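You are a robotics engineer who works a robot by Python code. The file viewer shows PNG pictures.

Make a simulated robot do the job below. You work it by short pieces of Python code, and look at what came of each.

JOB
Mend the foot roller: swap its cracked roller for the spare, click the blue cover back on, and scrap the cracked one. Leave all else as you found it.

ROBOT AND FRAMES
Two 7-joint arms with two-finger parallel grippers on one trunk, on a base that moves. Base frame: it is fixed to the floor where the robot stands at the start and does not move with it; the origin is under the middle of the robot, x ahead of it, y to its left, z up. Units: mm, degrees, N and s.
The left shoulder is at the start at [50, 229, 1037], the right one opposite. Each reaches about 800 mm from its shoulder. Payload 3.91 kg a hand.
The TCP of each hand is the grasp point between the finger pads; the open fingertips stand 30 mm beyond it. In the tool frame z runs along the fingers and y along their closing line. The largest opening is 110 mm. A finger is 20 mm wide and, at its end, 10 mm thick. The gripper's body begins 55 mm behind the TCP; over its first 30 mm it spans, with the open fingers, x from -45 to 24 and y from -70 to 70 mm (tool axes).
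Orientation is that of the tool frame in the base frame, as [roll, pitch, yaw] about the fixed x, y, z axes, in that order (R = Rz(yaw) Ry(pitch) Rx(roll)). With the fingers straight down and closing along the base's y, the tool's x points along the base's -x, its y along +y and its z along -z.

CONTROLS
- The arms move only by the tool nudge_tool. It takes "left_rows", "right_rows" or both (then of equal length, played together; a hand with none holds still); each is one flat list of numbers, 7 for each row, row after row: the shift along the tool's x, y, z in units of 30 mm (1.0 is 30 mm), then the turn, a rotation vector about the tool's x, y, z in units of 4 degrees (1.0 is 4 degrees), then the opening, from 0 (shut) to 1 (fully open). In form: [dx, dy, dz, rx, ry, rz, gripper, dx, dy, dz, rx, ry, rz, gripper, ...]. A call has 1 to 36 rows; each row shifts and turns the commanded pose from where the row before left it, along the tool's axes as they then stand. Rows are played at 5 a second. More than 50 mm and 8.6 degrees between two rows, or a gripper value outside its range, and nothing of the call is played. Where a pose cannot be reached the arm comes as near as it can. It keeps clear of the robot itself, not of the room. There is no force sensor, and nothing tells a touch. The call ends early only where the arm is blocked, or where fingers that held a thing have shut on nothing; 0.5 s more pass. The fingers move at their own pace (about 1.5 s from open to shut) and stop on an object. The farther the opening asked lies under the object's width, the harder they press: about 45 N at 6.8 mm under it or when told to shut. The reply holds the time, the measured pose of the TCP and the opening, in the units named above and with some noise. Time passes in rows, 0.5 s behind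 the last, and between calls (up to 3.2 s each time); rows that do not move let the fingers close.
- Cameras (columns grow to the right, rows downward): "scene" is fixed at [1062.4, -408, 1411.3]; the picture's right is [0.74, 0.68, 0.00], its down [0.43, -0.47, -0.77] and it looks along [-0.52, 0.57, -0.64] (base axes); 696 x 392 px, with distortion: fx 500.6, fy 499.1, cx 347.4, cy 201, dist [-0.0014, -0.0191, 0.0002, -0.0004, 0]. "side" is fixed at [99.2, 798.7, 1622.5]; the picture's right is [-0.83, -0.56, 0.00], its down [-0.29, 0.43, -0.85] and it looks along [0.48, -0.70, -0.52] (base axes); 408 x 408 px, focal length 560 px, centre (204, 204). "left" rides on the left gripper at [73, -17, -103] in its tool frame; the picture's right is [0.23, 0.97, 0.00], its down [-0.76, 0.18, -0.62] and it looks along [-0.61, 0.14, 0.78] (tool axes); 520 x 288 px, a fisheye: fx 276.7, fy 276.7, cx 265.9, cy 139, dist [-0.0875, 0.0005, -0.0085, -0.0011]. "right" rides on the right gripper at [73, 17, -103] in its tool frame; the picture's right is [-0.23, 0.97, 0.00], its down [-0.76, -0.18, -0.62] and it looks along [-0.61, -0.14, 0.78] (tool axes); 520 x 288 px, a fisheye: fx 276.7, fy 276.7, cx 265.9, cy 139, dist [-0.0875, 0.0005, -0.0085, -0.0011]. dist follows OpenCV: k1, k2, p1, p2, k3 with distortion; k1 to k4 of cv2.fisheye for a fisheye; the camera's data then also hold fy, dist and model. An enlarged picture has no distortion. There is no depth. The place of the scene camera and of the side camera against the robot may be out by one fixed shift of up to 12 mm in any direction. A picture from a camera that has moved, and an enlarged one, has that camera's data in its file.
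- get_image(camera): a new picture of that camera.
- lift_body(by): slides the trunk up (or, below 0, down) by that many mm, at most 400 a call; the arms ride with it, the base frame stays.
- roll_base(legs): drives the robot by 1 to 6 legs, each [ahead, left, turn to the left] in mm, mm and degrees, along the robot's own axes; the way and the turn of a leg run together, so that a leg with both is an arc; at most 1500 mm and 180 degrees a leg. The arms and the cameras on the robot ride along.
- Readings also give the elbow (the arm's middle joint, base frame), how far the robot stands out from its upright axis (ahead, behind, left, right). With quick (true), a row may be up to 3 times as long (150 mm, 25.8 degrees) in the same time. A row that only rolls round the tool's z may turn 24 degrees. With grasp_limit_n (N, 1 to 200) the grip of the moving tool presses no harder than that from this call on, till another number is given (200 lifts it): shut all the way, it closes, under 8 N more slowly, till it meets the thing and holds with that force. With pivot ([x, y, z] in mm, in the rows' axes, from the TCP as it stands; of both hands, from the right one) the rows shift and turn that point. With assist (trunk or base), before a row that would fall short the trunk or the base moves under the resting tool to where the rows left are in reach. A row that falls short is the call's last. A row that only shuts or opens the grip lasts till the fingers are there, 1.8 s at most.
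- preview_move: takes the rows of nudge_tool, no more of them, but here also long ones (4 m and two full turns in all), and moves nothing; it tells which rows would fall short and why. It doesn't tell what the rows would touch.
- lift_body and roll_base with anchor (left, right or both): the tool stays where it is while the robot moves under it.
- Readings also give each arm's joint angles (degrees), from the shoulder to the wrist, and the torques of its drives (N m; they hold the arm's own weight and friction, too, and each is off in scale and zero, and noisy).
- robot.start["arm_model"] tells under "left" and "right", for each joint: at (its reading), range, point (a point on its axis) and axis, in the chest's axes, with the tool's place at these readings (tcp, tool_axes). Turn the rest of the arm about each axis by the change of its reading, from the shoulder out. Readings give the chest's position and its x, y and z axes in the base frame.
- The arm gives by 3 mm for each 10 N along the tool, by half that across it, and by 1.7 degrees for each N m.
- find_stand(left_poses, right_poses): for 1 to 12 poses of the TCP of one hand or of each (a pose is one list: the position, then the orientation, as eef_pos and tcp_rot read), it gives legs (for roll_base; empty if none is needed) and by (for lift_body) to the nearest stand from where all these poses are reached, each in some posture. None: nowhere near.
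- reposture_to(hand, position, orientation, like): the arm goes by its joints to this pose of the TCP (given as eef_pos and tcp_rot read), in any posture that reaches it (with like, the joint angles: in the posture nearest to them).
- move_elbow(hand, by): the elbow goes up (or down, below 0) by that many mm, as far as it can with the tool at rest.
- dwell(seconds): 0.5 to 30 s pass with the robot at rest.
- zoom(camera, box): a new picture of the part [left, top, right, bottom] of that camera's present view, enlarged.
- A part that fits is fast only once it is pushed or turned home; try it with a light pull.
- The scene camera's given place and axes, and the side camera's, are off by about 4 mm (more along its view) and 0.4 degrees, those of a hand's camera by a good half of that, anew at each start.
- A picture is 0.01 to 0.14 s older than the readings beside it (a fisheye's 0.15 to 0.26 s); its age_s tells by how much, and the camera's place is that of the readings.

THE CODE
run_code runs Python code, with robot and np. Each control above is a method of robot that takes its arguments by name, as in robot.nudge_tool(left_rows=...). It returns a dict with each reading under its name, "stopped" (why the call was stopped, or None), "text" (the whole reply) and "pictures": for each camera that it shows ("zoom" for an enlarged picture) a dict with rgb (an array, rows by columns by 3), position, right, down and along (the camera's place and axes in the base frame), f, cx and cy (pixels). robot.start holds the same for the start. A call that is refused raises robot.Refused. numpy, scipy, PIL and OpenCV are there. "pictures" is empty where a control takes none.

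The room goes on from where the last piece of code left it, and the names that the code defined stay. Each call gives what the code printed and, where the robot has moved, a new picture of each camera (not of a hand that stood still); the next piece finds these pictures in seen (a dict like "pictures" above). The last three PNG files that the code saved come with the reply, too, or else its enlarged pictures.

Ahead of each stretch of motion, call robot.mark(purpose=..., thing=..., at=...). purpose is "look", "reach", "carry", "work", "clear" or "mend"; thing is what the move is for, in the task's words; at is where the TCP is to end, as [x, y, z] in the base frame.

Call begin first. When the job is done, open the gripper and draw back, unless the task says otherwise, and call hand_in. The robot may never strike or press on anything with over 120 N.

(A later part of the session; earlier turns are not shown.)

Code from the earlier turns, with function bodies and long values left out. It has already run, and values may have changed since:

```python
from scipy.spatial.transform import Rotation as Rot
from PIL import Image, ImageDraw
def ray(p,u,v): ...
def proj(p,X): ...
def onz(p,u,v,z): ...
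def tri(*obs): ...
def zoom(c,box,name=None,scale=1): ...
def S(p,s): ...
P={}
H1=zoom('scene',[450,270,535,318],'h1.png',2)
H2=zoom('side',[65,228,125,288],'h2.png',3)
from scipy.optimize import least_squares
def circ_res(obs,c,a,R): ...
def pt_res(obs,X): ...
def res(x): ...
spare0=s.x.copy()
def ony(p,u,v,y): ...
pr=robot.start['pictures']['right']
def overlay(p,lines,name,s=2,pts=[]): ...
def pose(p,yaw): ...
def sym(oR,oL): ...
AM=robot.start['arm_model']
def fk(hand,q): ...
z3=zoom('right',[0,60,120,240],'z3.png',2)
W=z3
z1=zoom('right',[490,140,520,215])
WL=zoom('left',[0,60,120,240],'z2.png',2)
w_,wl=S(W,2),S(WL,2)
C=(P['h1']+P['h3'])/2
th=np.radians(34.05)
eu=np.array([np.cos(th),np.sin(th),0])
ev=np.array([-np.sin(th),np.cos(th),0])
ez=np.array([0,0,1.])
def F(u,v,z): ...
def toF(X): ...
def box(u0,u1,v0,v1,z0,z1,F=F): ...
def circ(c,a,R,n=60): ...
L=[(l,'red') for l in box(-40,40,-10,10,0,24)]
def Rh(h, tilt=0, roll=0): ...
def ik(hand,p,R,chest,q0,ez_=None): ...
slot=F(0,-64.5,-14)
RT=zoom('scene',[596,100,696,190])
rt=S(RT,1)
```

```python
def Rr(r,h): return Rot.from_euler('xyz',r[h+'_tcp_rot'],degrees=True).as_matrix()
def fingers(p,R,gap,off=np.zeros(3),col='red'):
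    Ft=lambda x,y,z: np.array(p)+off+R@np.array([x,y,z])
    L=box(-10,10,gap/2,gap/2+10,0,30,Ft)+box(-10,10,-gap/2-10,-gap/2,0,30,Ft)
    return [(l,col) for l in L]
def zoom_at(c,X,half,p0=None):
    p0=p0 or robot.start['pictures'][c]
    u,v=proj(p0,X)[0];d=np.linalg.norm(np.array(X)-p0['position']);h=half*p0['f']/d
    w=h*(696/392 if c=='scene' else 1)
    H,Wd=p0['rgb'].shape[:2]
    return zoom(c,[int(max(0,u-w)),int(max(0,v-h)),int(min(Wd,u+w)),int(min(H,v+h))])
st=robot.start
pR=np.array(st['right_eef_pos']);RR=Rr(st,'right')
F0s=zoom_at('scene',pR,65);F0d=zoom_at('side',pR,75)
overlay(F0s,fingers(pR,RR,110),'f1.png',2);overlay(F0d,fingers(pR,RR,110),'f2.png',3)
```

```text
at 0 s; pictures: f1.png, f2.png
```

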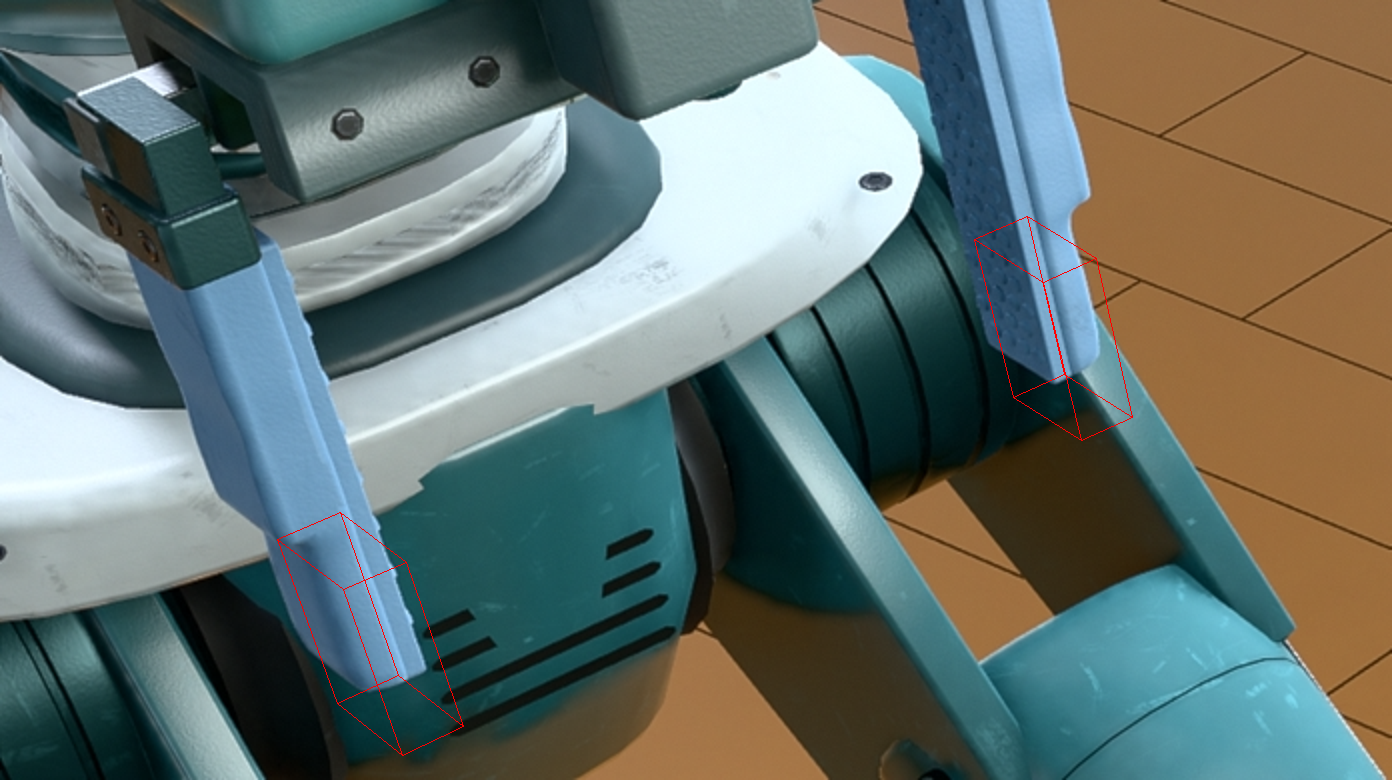

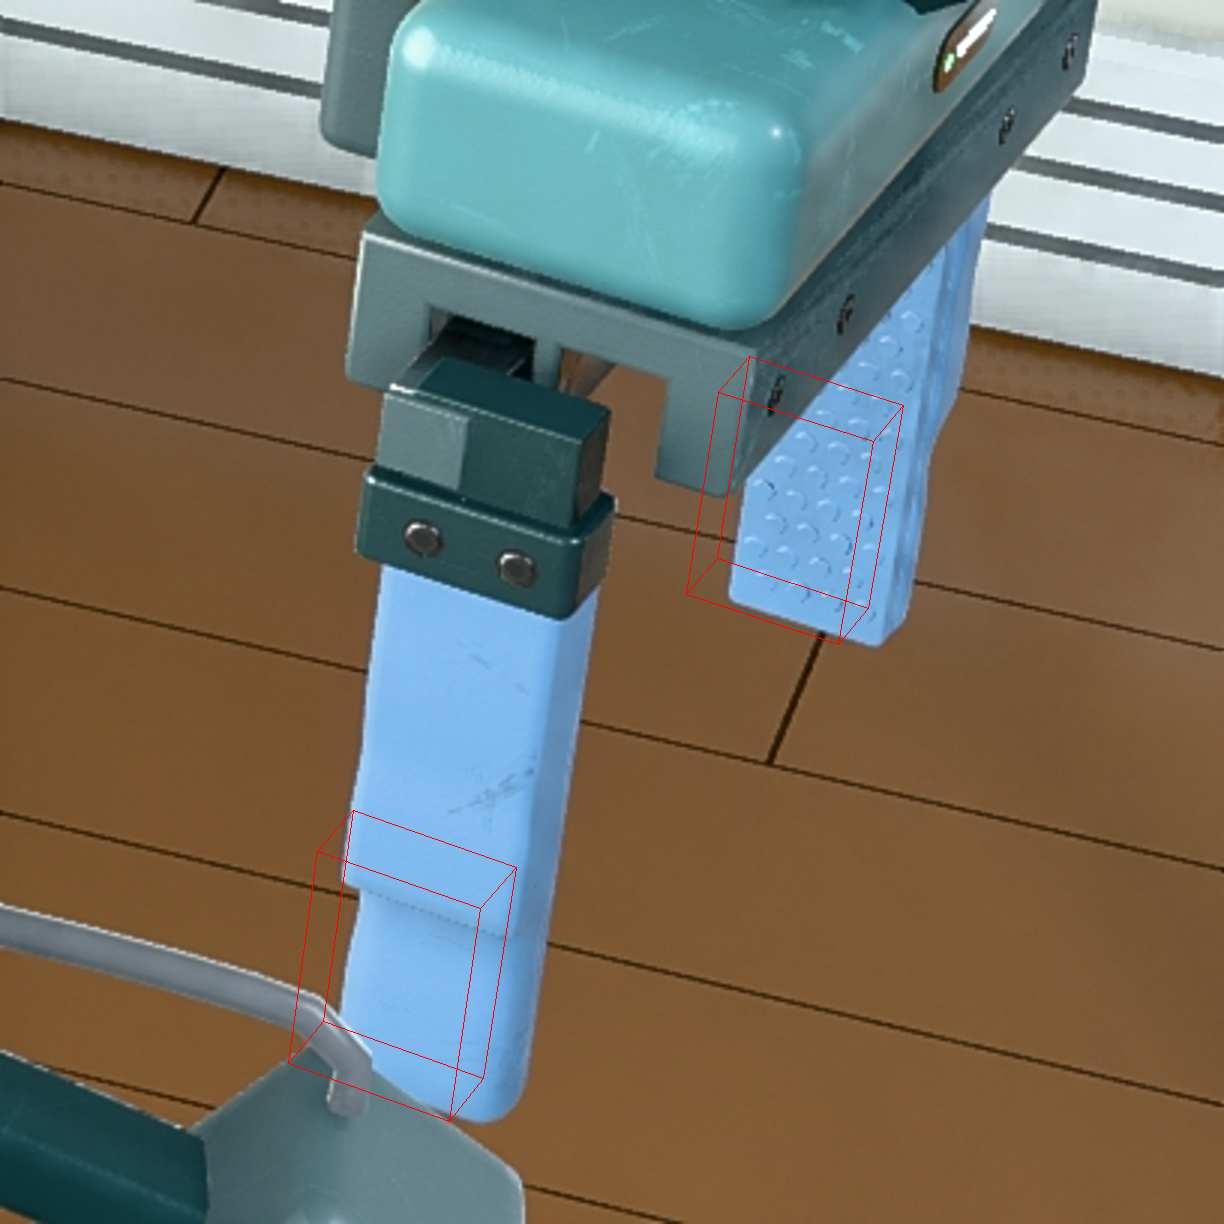

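```python
fs,fd=S(F0s,2),S(F0d,3)
obs=[(fs(988,343),[10,55,30]),(fs(1055,384),[-10,55,30]),(fs(427,668),[-10,-55,30]),(fd(728,600),[-10,-55,30]),(fd(880,648),[10,-55,30])]
s=least_squares(lambda o:sum([pt_res(ob,pR+RR@np.array(x)+o) for ob,x in obs],[]),np.zeros(3));print(s.x,s.fun)
off0=s.x.copy()
def show(r):
    for k in ['t','stopped','left_eef_pos','left_tcp_rot','left_finger_gap','left_joint angles','left_joint torques','left_elbow','right_eef_pos','right_tcp_rot','right_finger_gap','right_joint angles','right_joint torques','right_elbow','robot x, y, heading','chest position']:
        print(k,r.get(k))
robot.mark(purpose='reach',thing='blue cover',at=list(F(0,0,33)-off0))
last=robot.roll_base(legs=[[350,80,0]]);print(last['text'])
```

```text
[-7.9  2.8  5.2] [ 0.9  0.7  1.   1.   2.2  0.4  1.8 -1.4  2.  -1.1]
t: 6.6
left_eef_pos: [704.8, 291.2, 1040.8]
left_tcp_rot: [179.9, 0.1, -179.9]
left_finger_gap: 110.0
left_joint angles: [104.4, 49.5, -70.9, 107.4, -70.5, 115.2, -116.1]
left_joint torques: [9.74, -2.46, 7.38, -1.51, -0.03, 0.02, -0.1]
left_elbow: [568.8, 523.4, 1096.5]
right_eef_pos: [708.4, -55.9, 1004.5]
right_tcp_rot: [180.0, 0.1, 179.8]
right_finger_gap: 110.2
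right_joint angles: [94.2, 33.8, -64.9, 107.2, -77.6, 114.9, -103.1]
right_joint torques: [11.64, 1.25, 5.91, -1.33, 0.08, 0.14, 0.0]
right_elbow: [626.6, -315.1, 1065.2]
trunk travel left (down, up): [-257.0, 246.0]
robot x, y, heading: [313.1, 67.7, 0.0]
stands out: [441.0, 295.0, 521.0, 454.0]
chest position: [312.6, 73.0, 1036.1]
chest axes: [[1.0, -0.0008, 0.0], [0.0008, 1.0, 0.0], [0.0, 0.0, 1.0]]
stopped in leg 1: the robot was blocked (the scanner: something stands in the base's way); the commanded pose is now the measured one
at 7 s; pictures: scene, right, left, side
```

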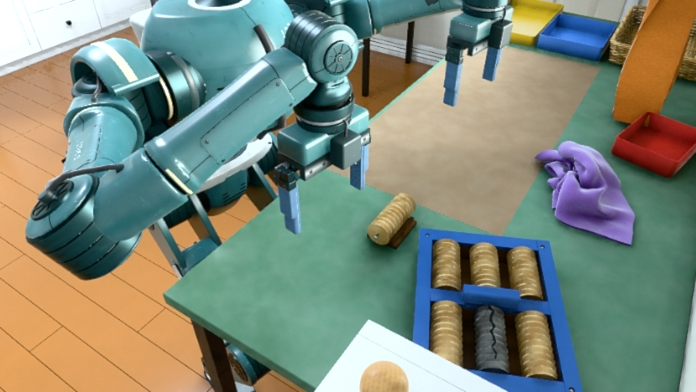

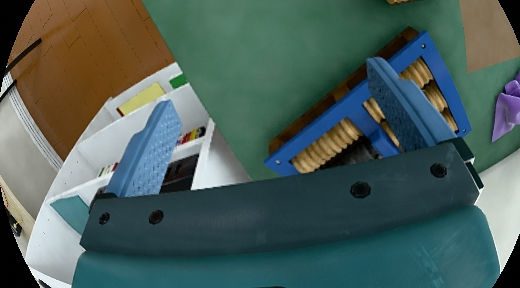

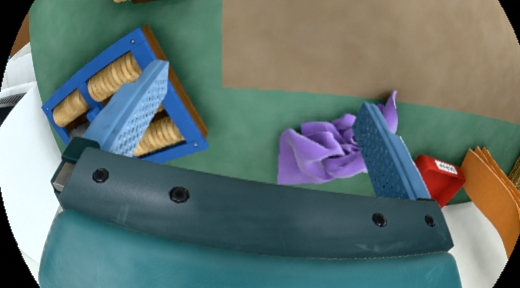

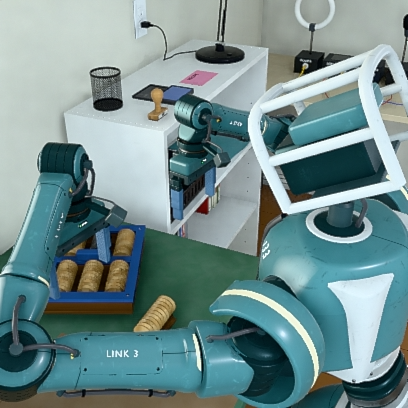

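```python
z1=zoom('scene',[60,130,400,392],'z1.png',2)
z2=zoom('left',[405,135,485,215]);Image.fromarray(z2['rgb']).rotate(180).resize((780,780),Image.BICUBIC).save('z2.png')
TL=z2
z3=zoom('right',[0,60,120,240],'z3.png',2)
sl=slot-off0
def poseR(p,R): return [float(x) for x in p]+[float(x) for x in Rot.from_matrix(R).as_euler('xyz',degrees=True)]
for tilt in [15,25,35]:
    r=robot.find_stand(right_poses=[poseR(sl+[0,0,22],Rh(-56)),poseR(sl+[0,0,100],Rh(-56)),poseR([650,-95,818],Rh(10))],left_poses=[poseR(sl+[0,0,22],Rh(124,tilt)),poseR(sl+[0,0,100],Rh(124,tilt))]);print(tilt,r['text'])
```

```text
15 legs: None
by: None
25 legs: None
by: None
35 legs: None
by: None
at 7 s; pictures: scene, side, z1.png, z2.png, z3.png
```

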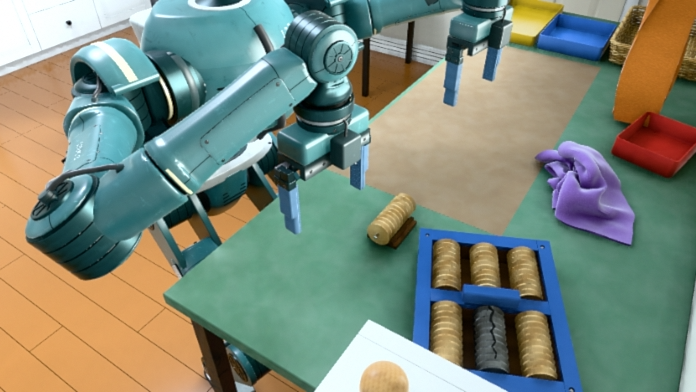

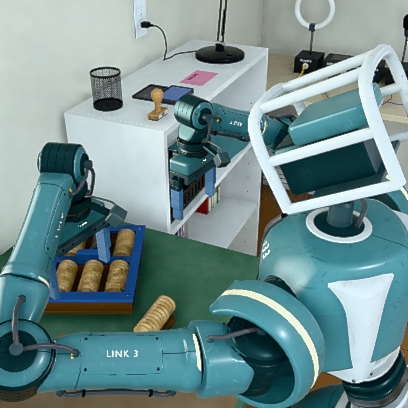

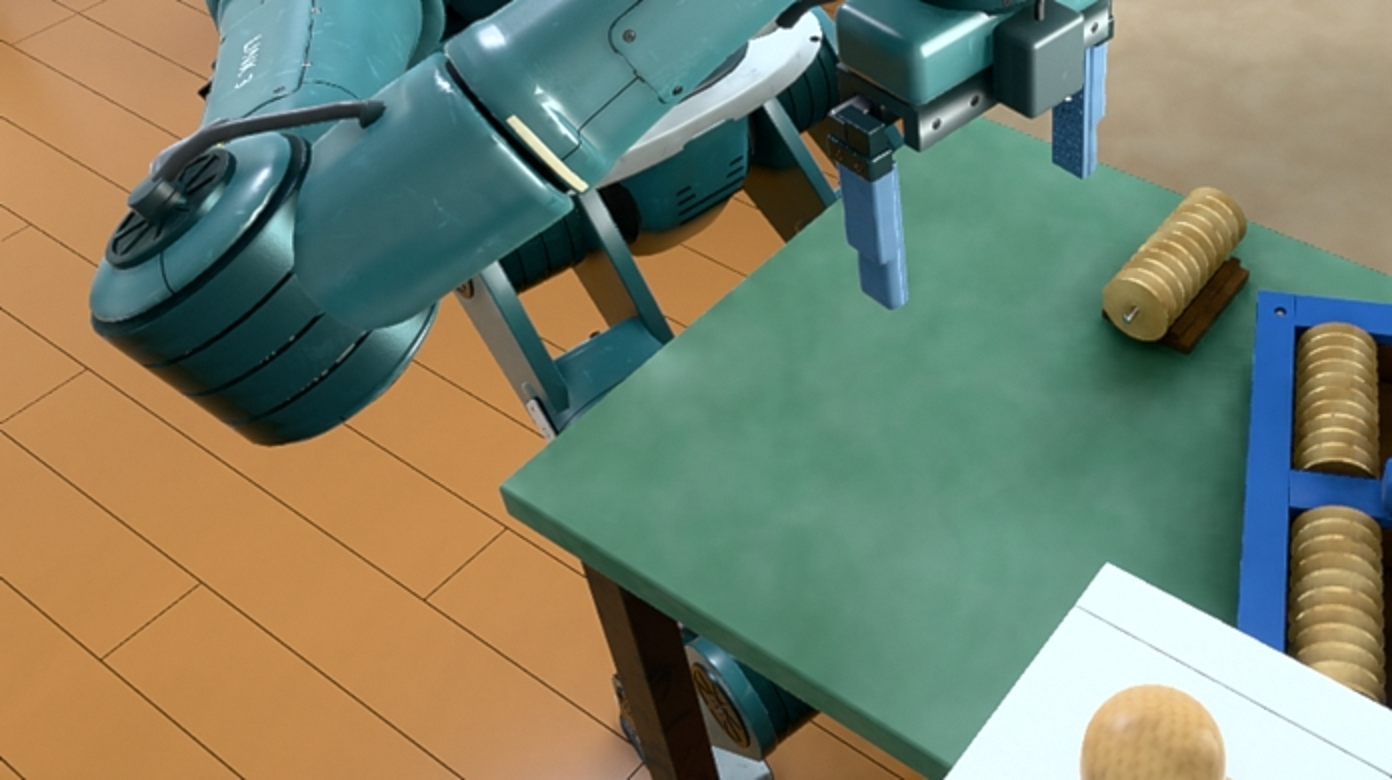

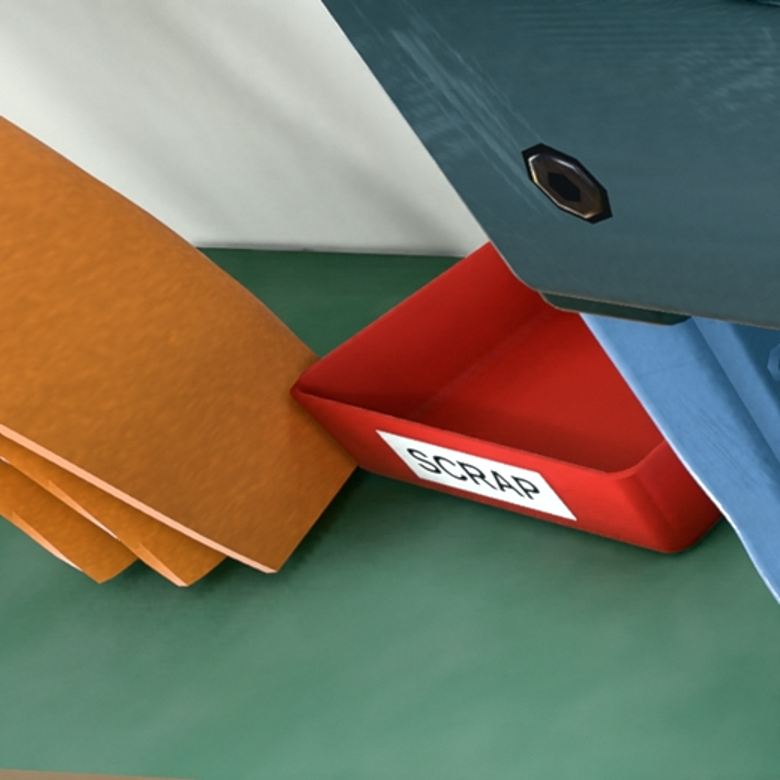

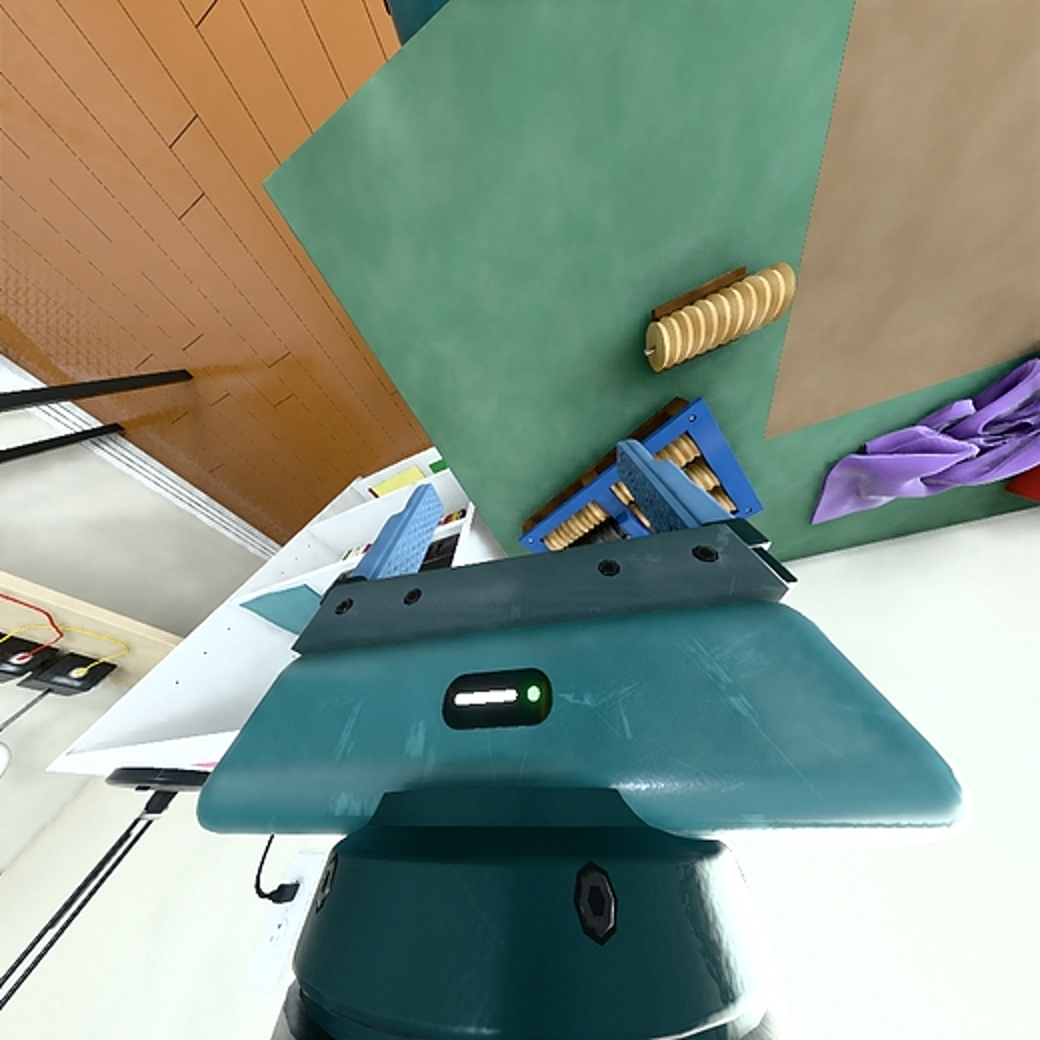

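```python
Ct=C-off0
hd=Ct+[0,0,33]; sp=spare0[:3]-off0
def fst(n,**k):
    r=robot.find_stand(**k);print(n,r['text'].replace('\n',' '))
fst('R slot',right_poses=[poseR(sl+[0,0,22],Rh(-56))])
fst('R handle',right_poses=[poseR(hd,Rh(-56))])
fst('R all',right_poses=[poseR(sl+[0,0,22],Rh(-56)),poseR(sp+[0,0,22],Rh(-80))])
fst('R park',right_poses=[poseR([650,-95,818],Rh(10))])
fst('L handle',left_poses=[poseR(hd,Rh(124))])
for t in [0,15,25,35]: fst('L slot %d'%t,left_poses=[poseR(sl+[0,0,22],Rh(124,t))])
for x in [920,950,980,1010]:
    for y in [73,300,500]:
        fst(f'both {x} {y}',left_poses=[poseR([x-0.17*(y+229-73),y+229,840],Rh(40))],right_poses=[poseR([x-0.17*(y-229-73),y-229,840],Rh(-40))])
```

```text
R slot legs: [[-75.0, 0.0, 0.0], [0.0, 0.0, 60.0]] by: 0.0
R handle legs: [[-75.0, 0.0, 0.0], [0.0, 0.0, 60.0]] by: 0.0
R all legs: [[-75.0, 0.0, 0.0], [0.0, 0.0, 60.0]] by: 0.0
R park legs: [] by: 0.0
L handle legs: [[-75.0, 0.0, 0.0], [0.0, 0.0, -60.0]] by: 0.0
L slot 0 legs: [[-75.0, -75.0, 0.0], [0.0, 0.0, -60.0]] by: 0.0
L slot 15 legs: [[-75.0, 0.0, 0.0], [0.0, 0.0, -60.0]] by: 0.0
L slot 25 legs: [[-75.0, 0.0, 0.0], [0.0, 0.0, -60.0]] by: 0.0
L slot 35 legs: [[-75.0, -75.0, 0.0], [0.0, 0.0, -30.0]] by: 0.0
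both 920 73 legs: None by: None
both 920 300 legs: None by: None
both 920 500 legs: None by: None
both 950 73 legs: None by: None
both 950 300 legs: None by: None
both 950 500 legs: None by: None
both 980 73 legs: None by: None
both 980 300 legs: None by: None
both 980 500 legs: None by: None
both 1010 73 legs: None by: None
both 1010 300 legs: None by: None
both 1010 500 legs: None by: None
at 7 s; pictures: scene, side
```

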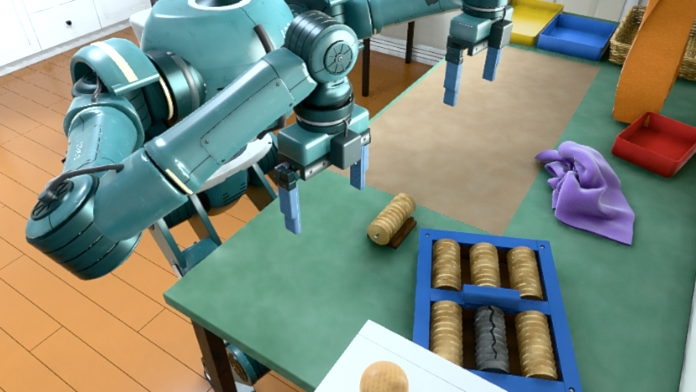

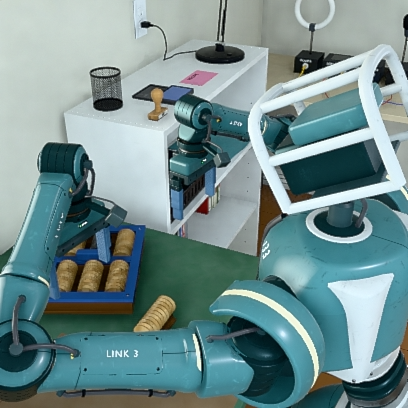

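```python
from scipy.spatial.transform import Slerp
def cur(r,h): return np.array(r[h+'_eef_pos'],float),Rr(r,h)
def to_rows(p0,R0,seq):
    rows=[];p,R=p0,R0
    for q,Q,g in seq:
        rows+=list(R.T@(q-p)/30)+list(np.degrees(Rot.from_matrix(R.T@Q).as_rotvec())/4)+[float(np.clip(g/110,0,1))]
        p,R=q,Q
    return [float(x) for x in rows]
def prev(h,seq,start=None):
    p0,R0=start or cur(last,h)
    r=robot.preview_move(**{h+'_rows':to_rows(p0,R0,seq)});return r['text']
A=np.array
print(Rh(-56,0,7)[:,2],Rh(-56,0,-7)[:,2])
print('handle',prev('right',[(hd+[0,0,55],Rh(-56),100),(hd-[0,0,8],Rh(-56),100)]))
for ro in [0,-3,-5,-7]:
    print('slot',ro,prev('right',[(sl+[0,0,80],Rh(-56,0,ro),100),(sl+[0,0,20],Rh(-56,0,ro),100)]))
for t in [20,25,30]:
    R_=Rh(124,t)
    print('L',t,prev('left',[(A([800,180,980.]),Rh(62,t/2),100),(sl-22*R_[:,2]+[0,0,70],R_,100),(sl-22*R_[:,2],R_,100)]))
print('park',prev('right',[(hd+[0,0,55],Rh(-56),100),(A([650,-95,900.]),Rh(10),100),(A([650,-95,815.]),Rh(10),100),(A([650,-95,900.]),Rh(10),100),(sp+[0,0,90],Rh(-80),100),(sp+[0,0,20],Rh(-80),100)]))
```

```text
[-0.1 -0.1 -1. ] [ 0.1  0.1 -1. ]
handle every row is in reach
slot 0 every row is in reach
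slot -3 every row is in reach
slot -5 every row is in reach
slot -7 every row is in reach
L 20 every row is in reach
L 25 every row is in reach
L 30 every row is in reach
park every row is in reach
at 7 s; pictures: scene, side
```

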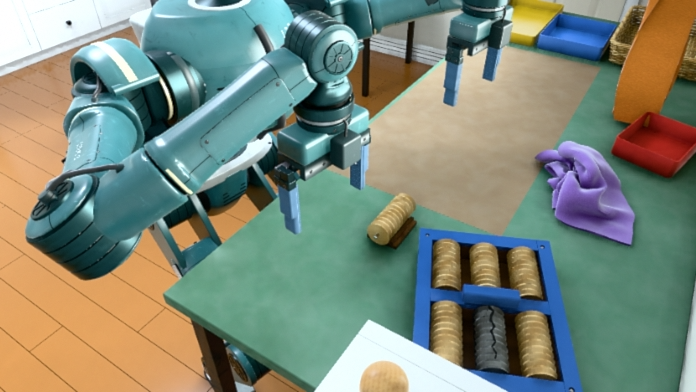

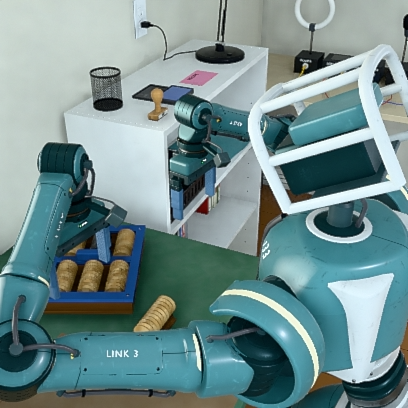

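```python
def Ft_(u,v,z): return Ct+u*eu+v*ev+z*ez
def cover_lines(Fn,col='red'):
    L=[[Fn(-106,-142.5,0),Fn(106,-142.5,0),Fn(106,142.5,0),Fn(-106,142.5,0),Fn(-106,-142.5,0)]]
    for s in (1,-1):
        L.append([Fn(-84.7,s*11.6,0),Fn(84.7,s*11.6,0),Fn(84.7,s*117.4,0),Fn(-84.7,s*117.4,0),Fn(-84.7,s*11.6,0)])
        for t in (1,-1): L.append([Fn(t*93+3.4*np.cos(a),s*127.2+3.4*np.sin(a),0) for a in np.linspace(0,6.29,20)])
    return [(l,col) for l in L]
Lz=zoom('left',[40,15,220,175]);Rz=zoom('right',[260,15,480,185])
overlay(Lz,cover_lines(Ft_),'z1.png',2.5);overlay(Rz,cover_lines(Ft_),'z2.png',2.5)
Lz_state=last
```

```text
at 7 s; pictures: z1.png, z2.png
```

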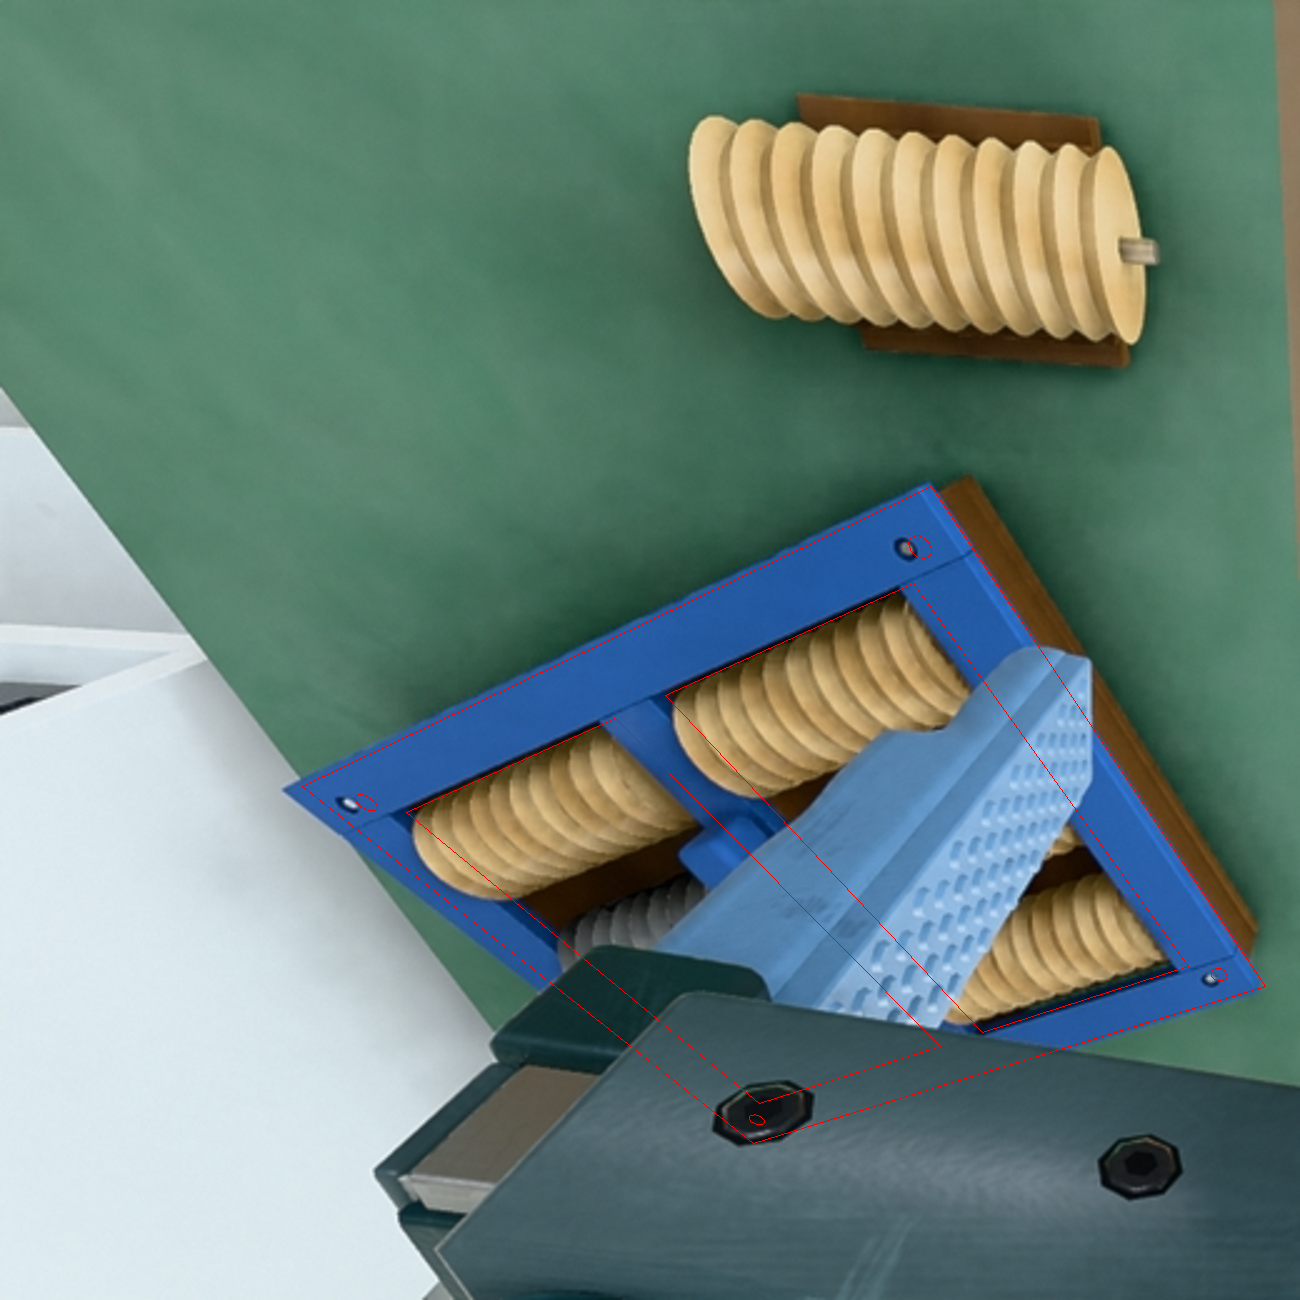

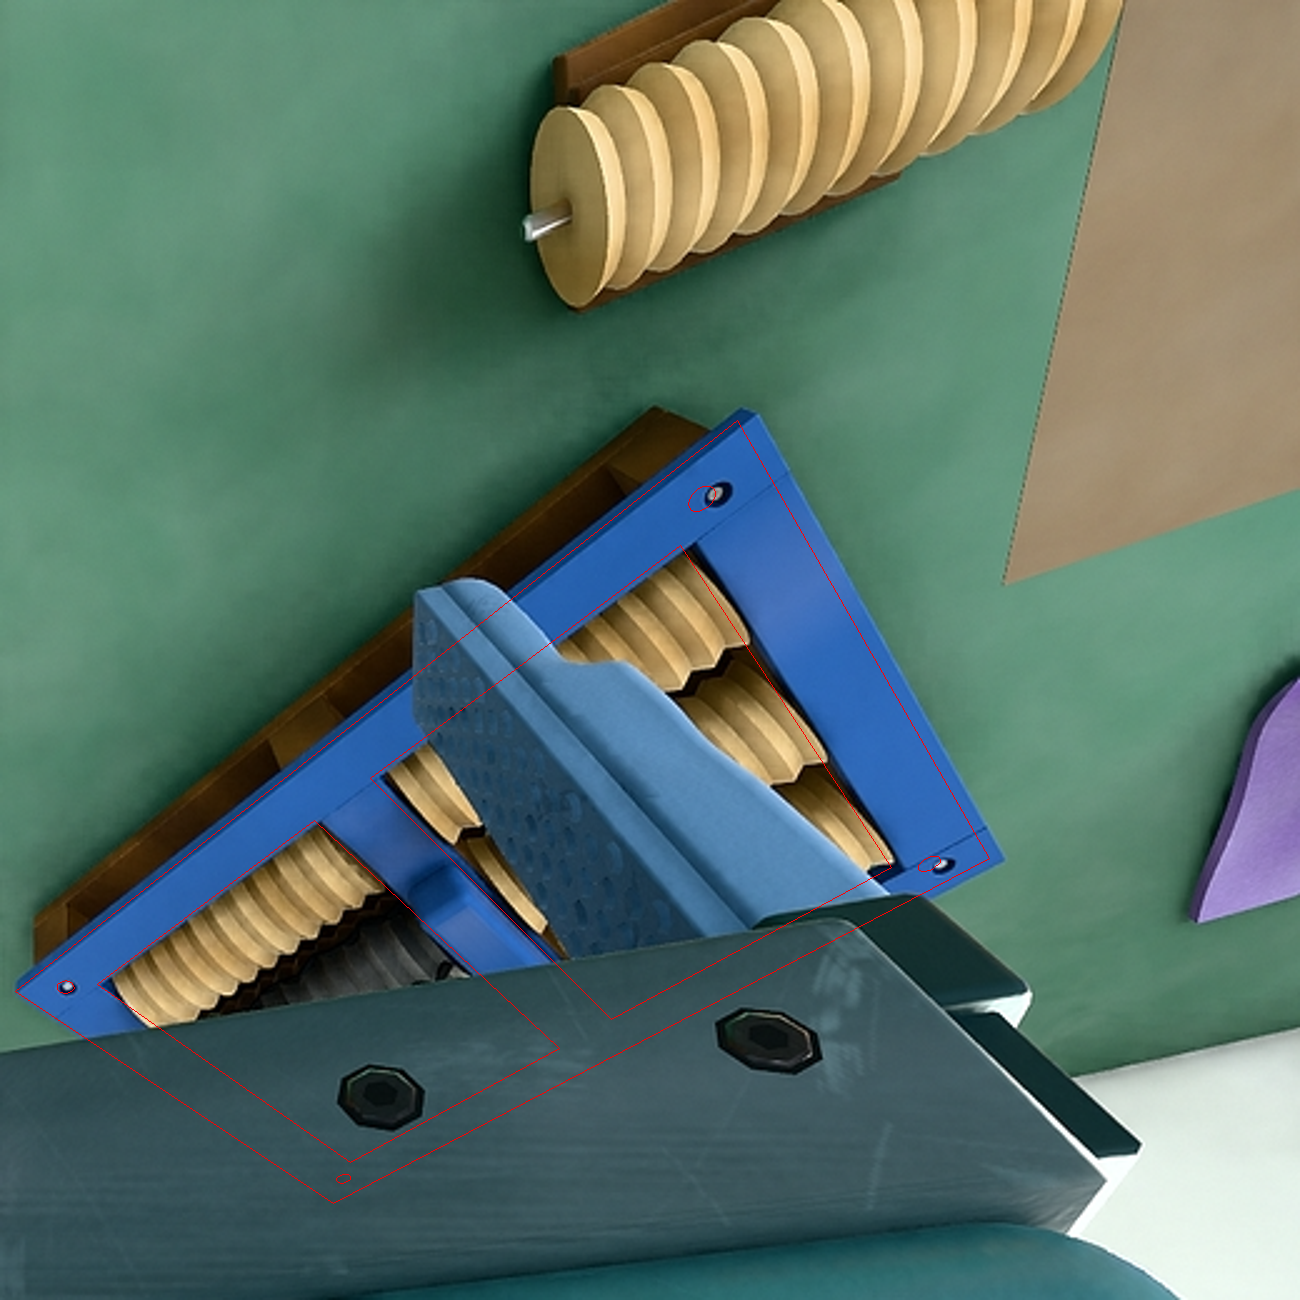

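```python
lz,rz=S(Lz,2.5),S(Rz,2.5)
Q={}
for k,(a,b) in {'h1':((905,549),(718,494)),'h2':((1210,979),(944,864)),'h4':((348,804),(67,988))}.items():
    Q[k],e=tri(lz(*a),rz(*b));print(k,Q[k],e)
print((Q['h2']+Q['h4'])/2,np.linalg.norm(Q['h2']-Q['h1']),np.linalg.norm(Q['h4']-Q['h1']))
d=Q['h2']-Q['h1'];print(np.degrees(np.arctan2(d[1],d[0])));d=Q['h4']-Q['h1'];print(np.degrees(np.arctan2(d[1],d[0])))
from scipy.interpolate import PchipInterpolator
cmd={h:(*cur(last,h),110.) for h in ('left','right')}
def path(h,wps,vmax=38,wmax=7.5,nmin=3):
    # smooth path through waypoints (p,R,gap) from the last commanded pose
    W_=[cmd[h]]+[(np.array(p,float),R,g) for p,R,g in wps]
    s=[0]
    for a,b in zip(W_,W_[1:]):
        ang=np.degrees(Rot.from_matrix(a[1].T@b[1]).magnitude())
        s.append(s[-1]+max(np.linalg.norm(b[0]-a[0])/vmax,ang/wmax,0.05))
    s=np.array(s);Pp=PchipInterpolator(s,[w[0] for w in W_]) if len(s)>2 else (lambda t:W_[0][0]+(W_[1][0]-W_[0][0])*t/s[-1])
    Sl=Slerp(s,Rot.from_matrix([w[1] for w in W_]));G=[w[2] for w in W_]
    n=max(nmin,int(np.ceil(s[-1])))
    while True:
        k=np.arange(n);v=np.minimum(1,np.minimum((k+1)/3,(n-k)/3.5));ts=np.minimum(np.cumsum(v)/v.sum()*s[-1],s[-1])
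        seq=[(np.array(Pp(t)),Sl(t).as_matrix(),float(np.interp(t,s,G))) for t in ts]
        r=np.array(to_rows(cmd[h][0],cmd[h][1],seq)).reshape(-1,7)
        if np.linalg.norm(r[:,:3],axis=1).max()*30<=min(49,vmax*1.2) and np.linalg.norm(r[:,3:6],axis=1).max()*4<=min(8.5,wmax*1.12): return seq
        n+=1
def play(seqs,**k):
    global last
    n=max(len(s) for s in seqs.values());args={}
    for h,s in seqs.items():
        s=s+[s[-1]]*(n-len(s));args[h+'_rows']=to_rows(cmd[h][0],cmd[h][1],s)
    last=robot.nudge_tool(**args,**k)
    for h,s in seqs.items():
        cmd[h]=s[-1]
        p,R=cur(last,h)
        print(h,'cmd',s[-1][0],'is',p,'rot err',np.round(np.degrees(Rot.from_matrix(R@s[-1][1].T).as_rotvec()),2).tolist(),'gap',last[h+'_finger_gap'])
        print('  q',last[h+'_joint angles'],'tau',last[h+'_joint torques'],'elbow',last[h+'_elbow'])
    print('rows',n,'t',last['t'],'stopped',last['stopped'],'chest',last['chest position'])
    extra=last['text'].split('chest axes')[1].split('\n')[1:]
    if extra: print(extra)
    return last
Ct=(Q['h2']+Q['h4'])/2
robot.mark(purpose='reach',thing='blue cover',at=[float(x) for x in Ct+[0,0,34]])
play({'right':path('right',[(Ct+[-25,-15,105],Rh(-50),102),(Ct+[0,0,68],Rh(-56),100)])});
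```

```text
h1 [755.1 127.2 832.9] [1.1, 1.1]
h2 [906.6 229.7 832.9] [1.1, 1.1]
h4 [895.8 -81.6 831.3] [0.8, 0.8]
[901.2  74.  832.1] 182.93905336612718 251.87504858877978
34.05672335764995
-56.02518157596599
right cmd [901.2  74.  900.1] is [899.8  74.5 900.4] rot err [-0.19, 0.11, -0.0] gap 101.1
  q [96.6, -4.3, -92.8, 38.6, -83.4, 93.4, -81.1] tau [16.24, 2.56, 4.21, -0.81, -0.02, 0.06, 0.03] elbow [665.3, -114.5, 1070.1]
rows 10 t 9.0 stopped None chest [312.6, 73.0, 1036.2]
at 9 s; pictures: scene, right, side
```

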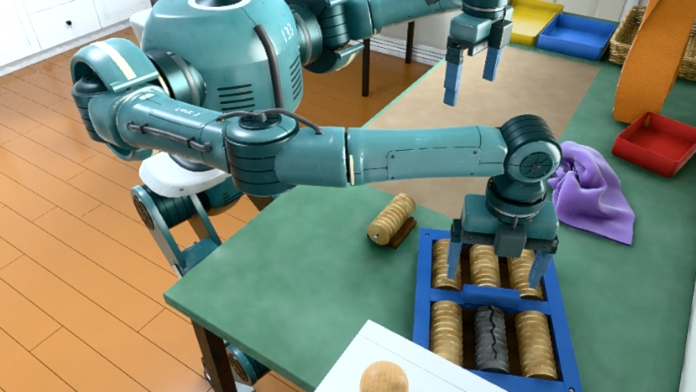

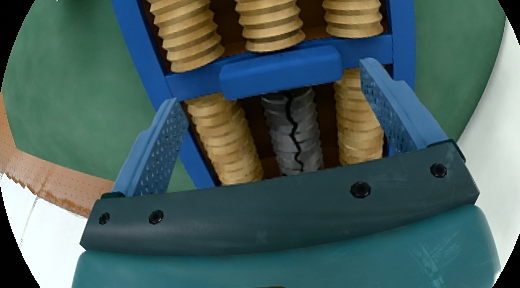

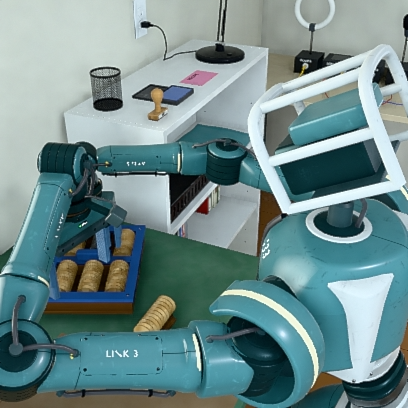

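```python
S1=last;p1,R1_=cur(last,'right');g1=last['right_finger_gap']
G1s=zoom_at('scene',Ct+[0,0,35],55);G1d=zoom_at('side',Ct+[0,0,45],90)
G1r=zoom('right',[130,10,430,150]);G1l=zoom('left',[10,40,140,170])
overlay(G1s,fingers(p1,R1_,g1),'f1.png',2);overlay(G1d,fingers(p1,R1_,g1),'f2.png',3);overlay(G1r,fingers(p1,R1_,g1,col='yellow')+cover_lines(Ft_),'f3.png',2.5)
```

```text
at 9 s; pictures: f1.png, f2.png, f3.png
```

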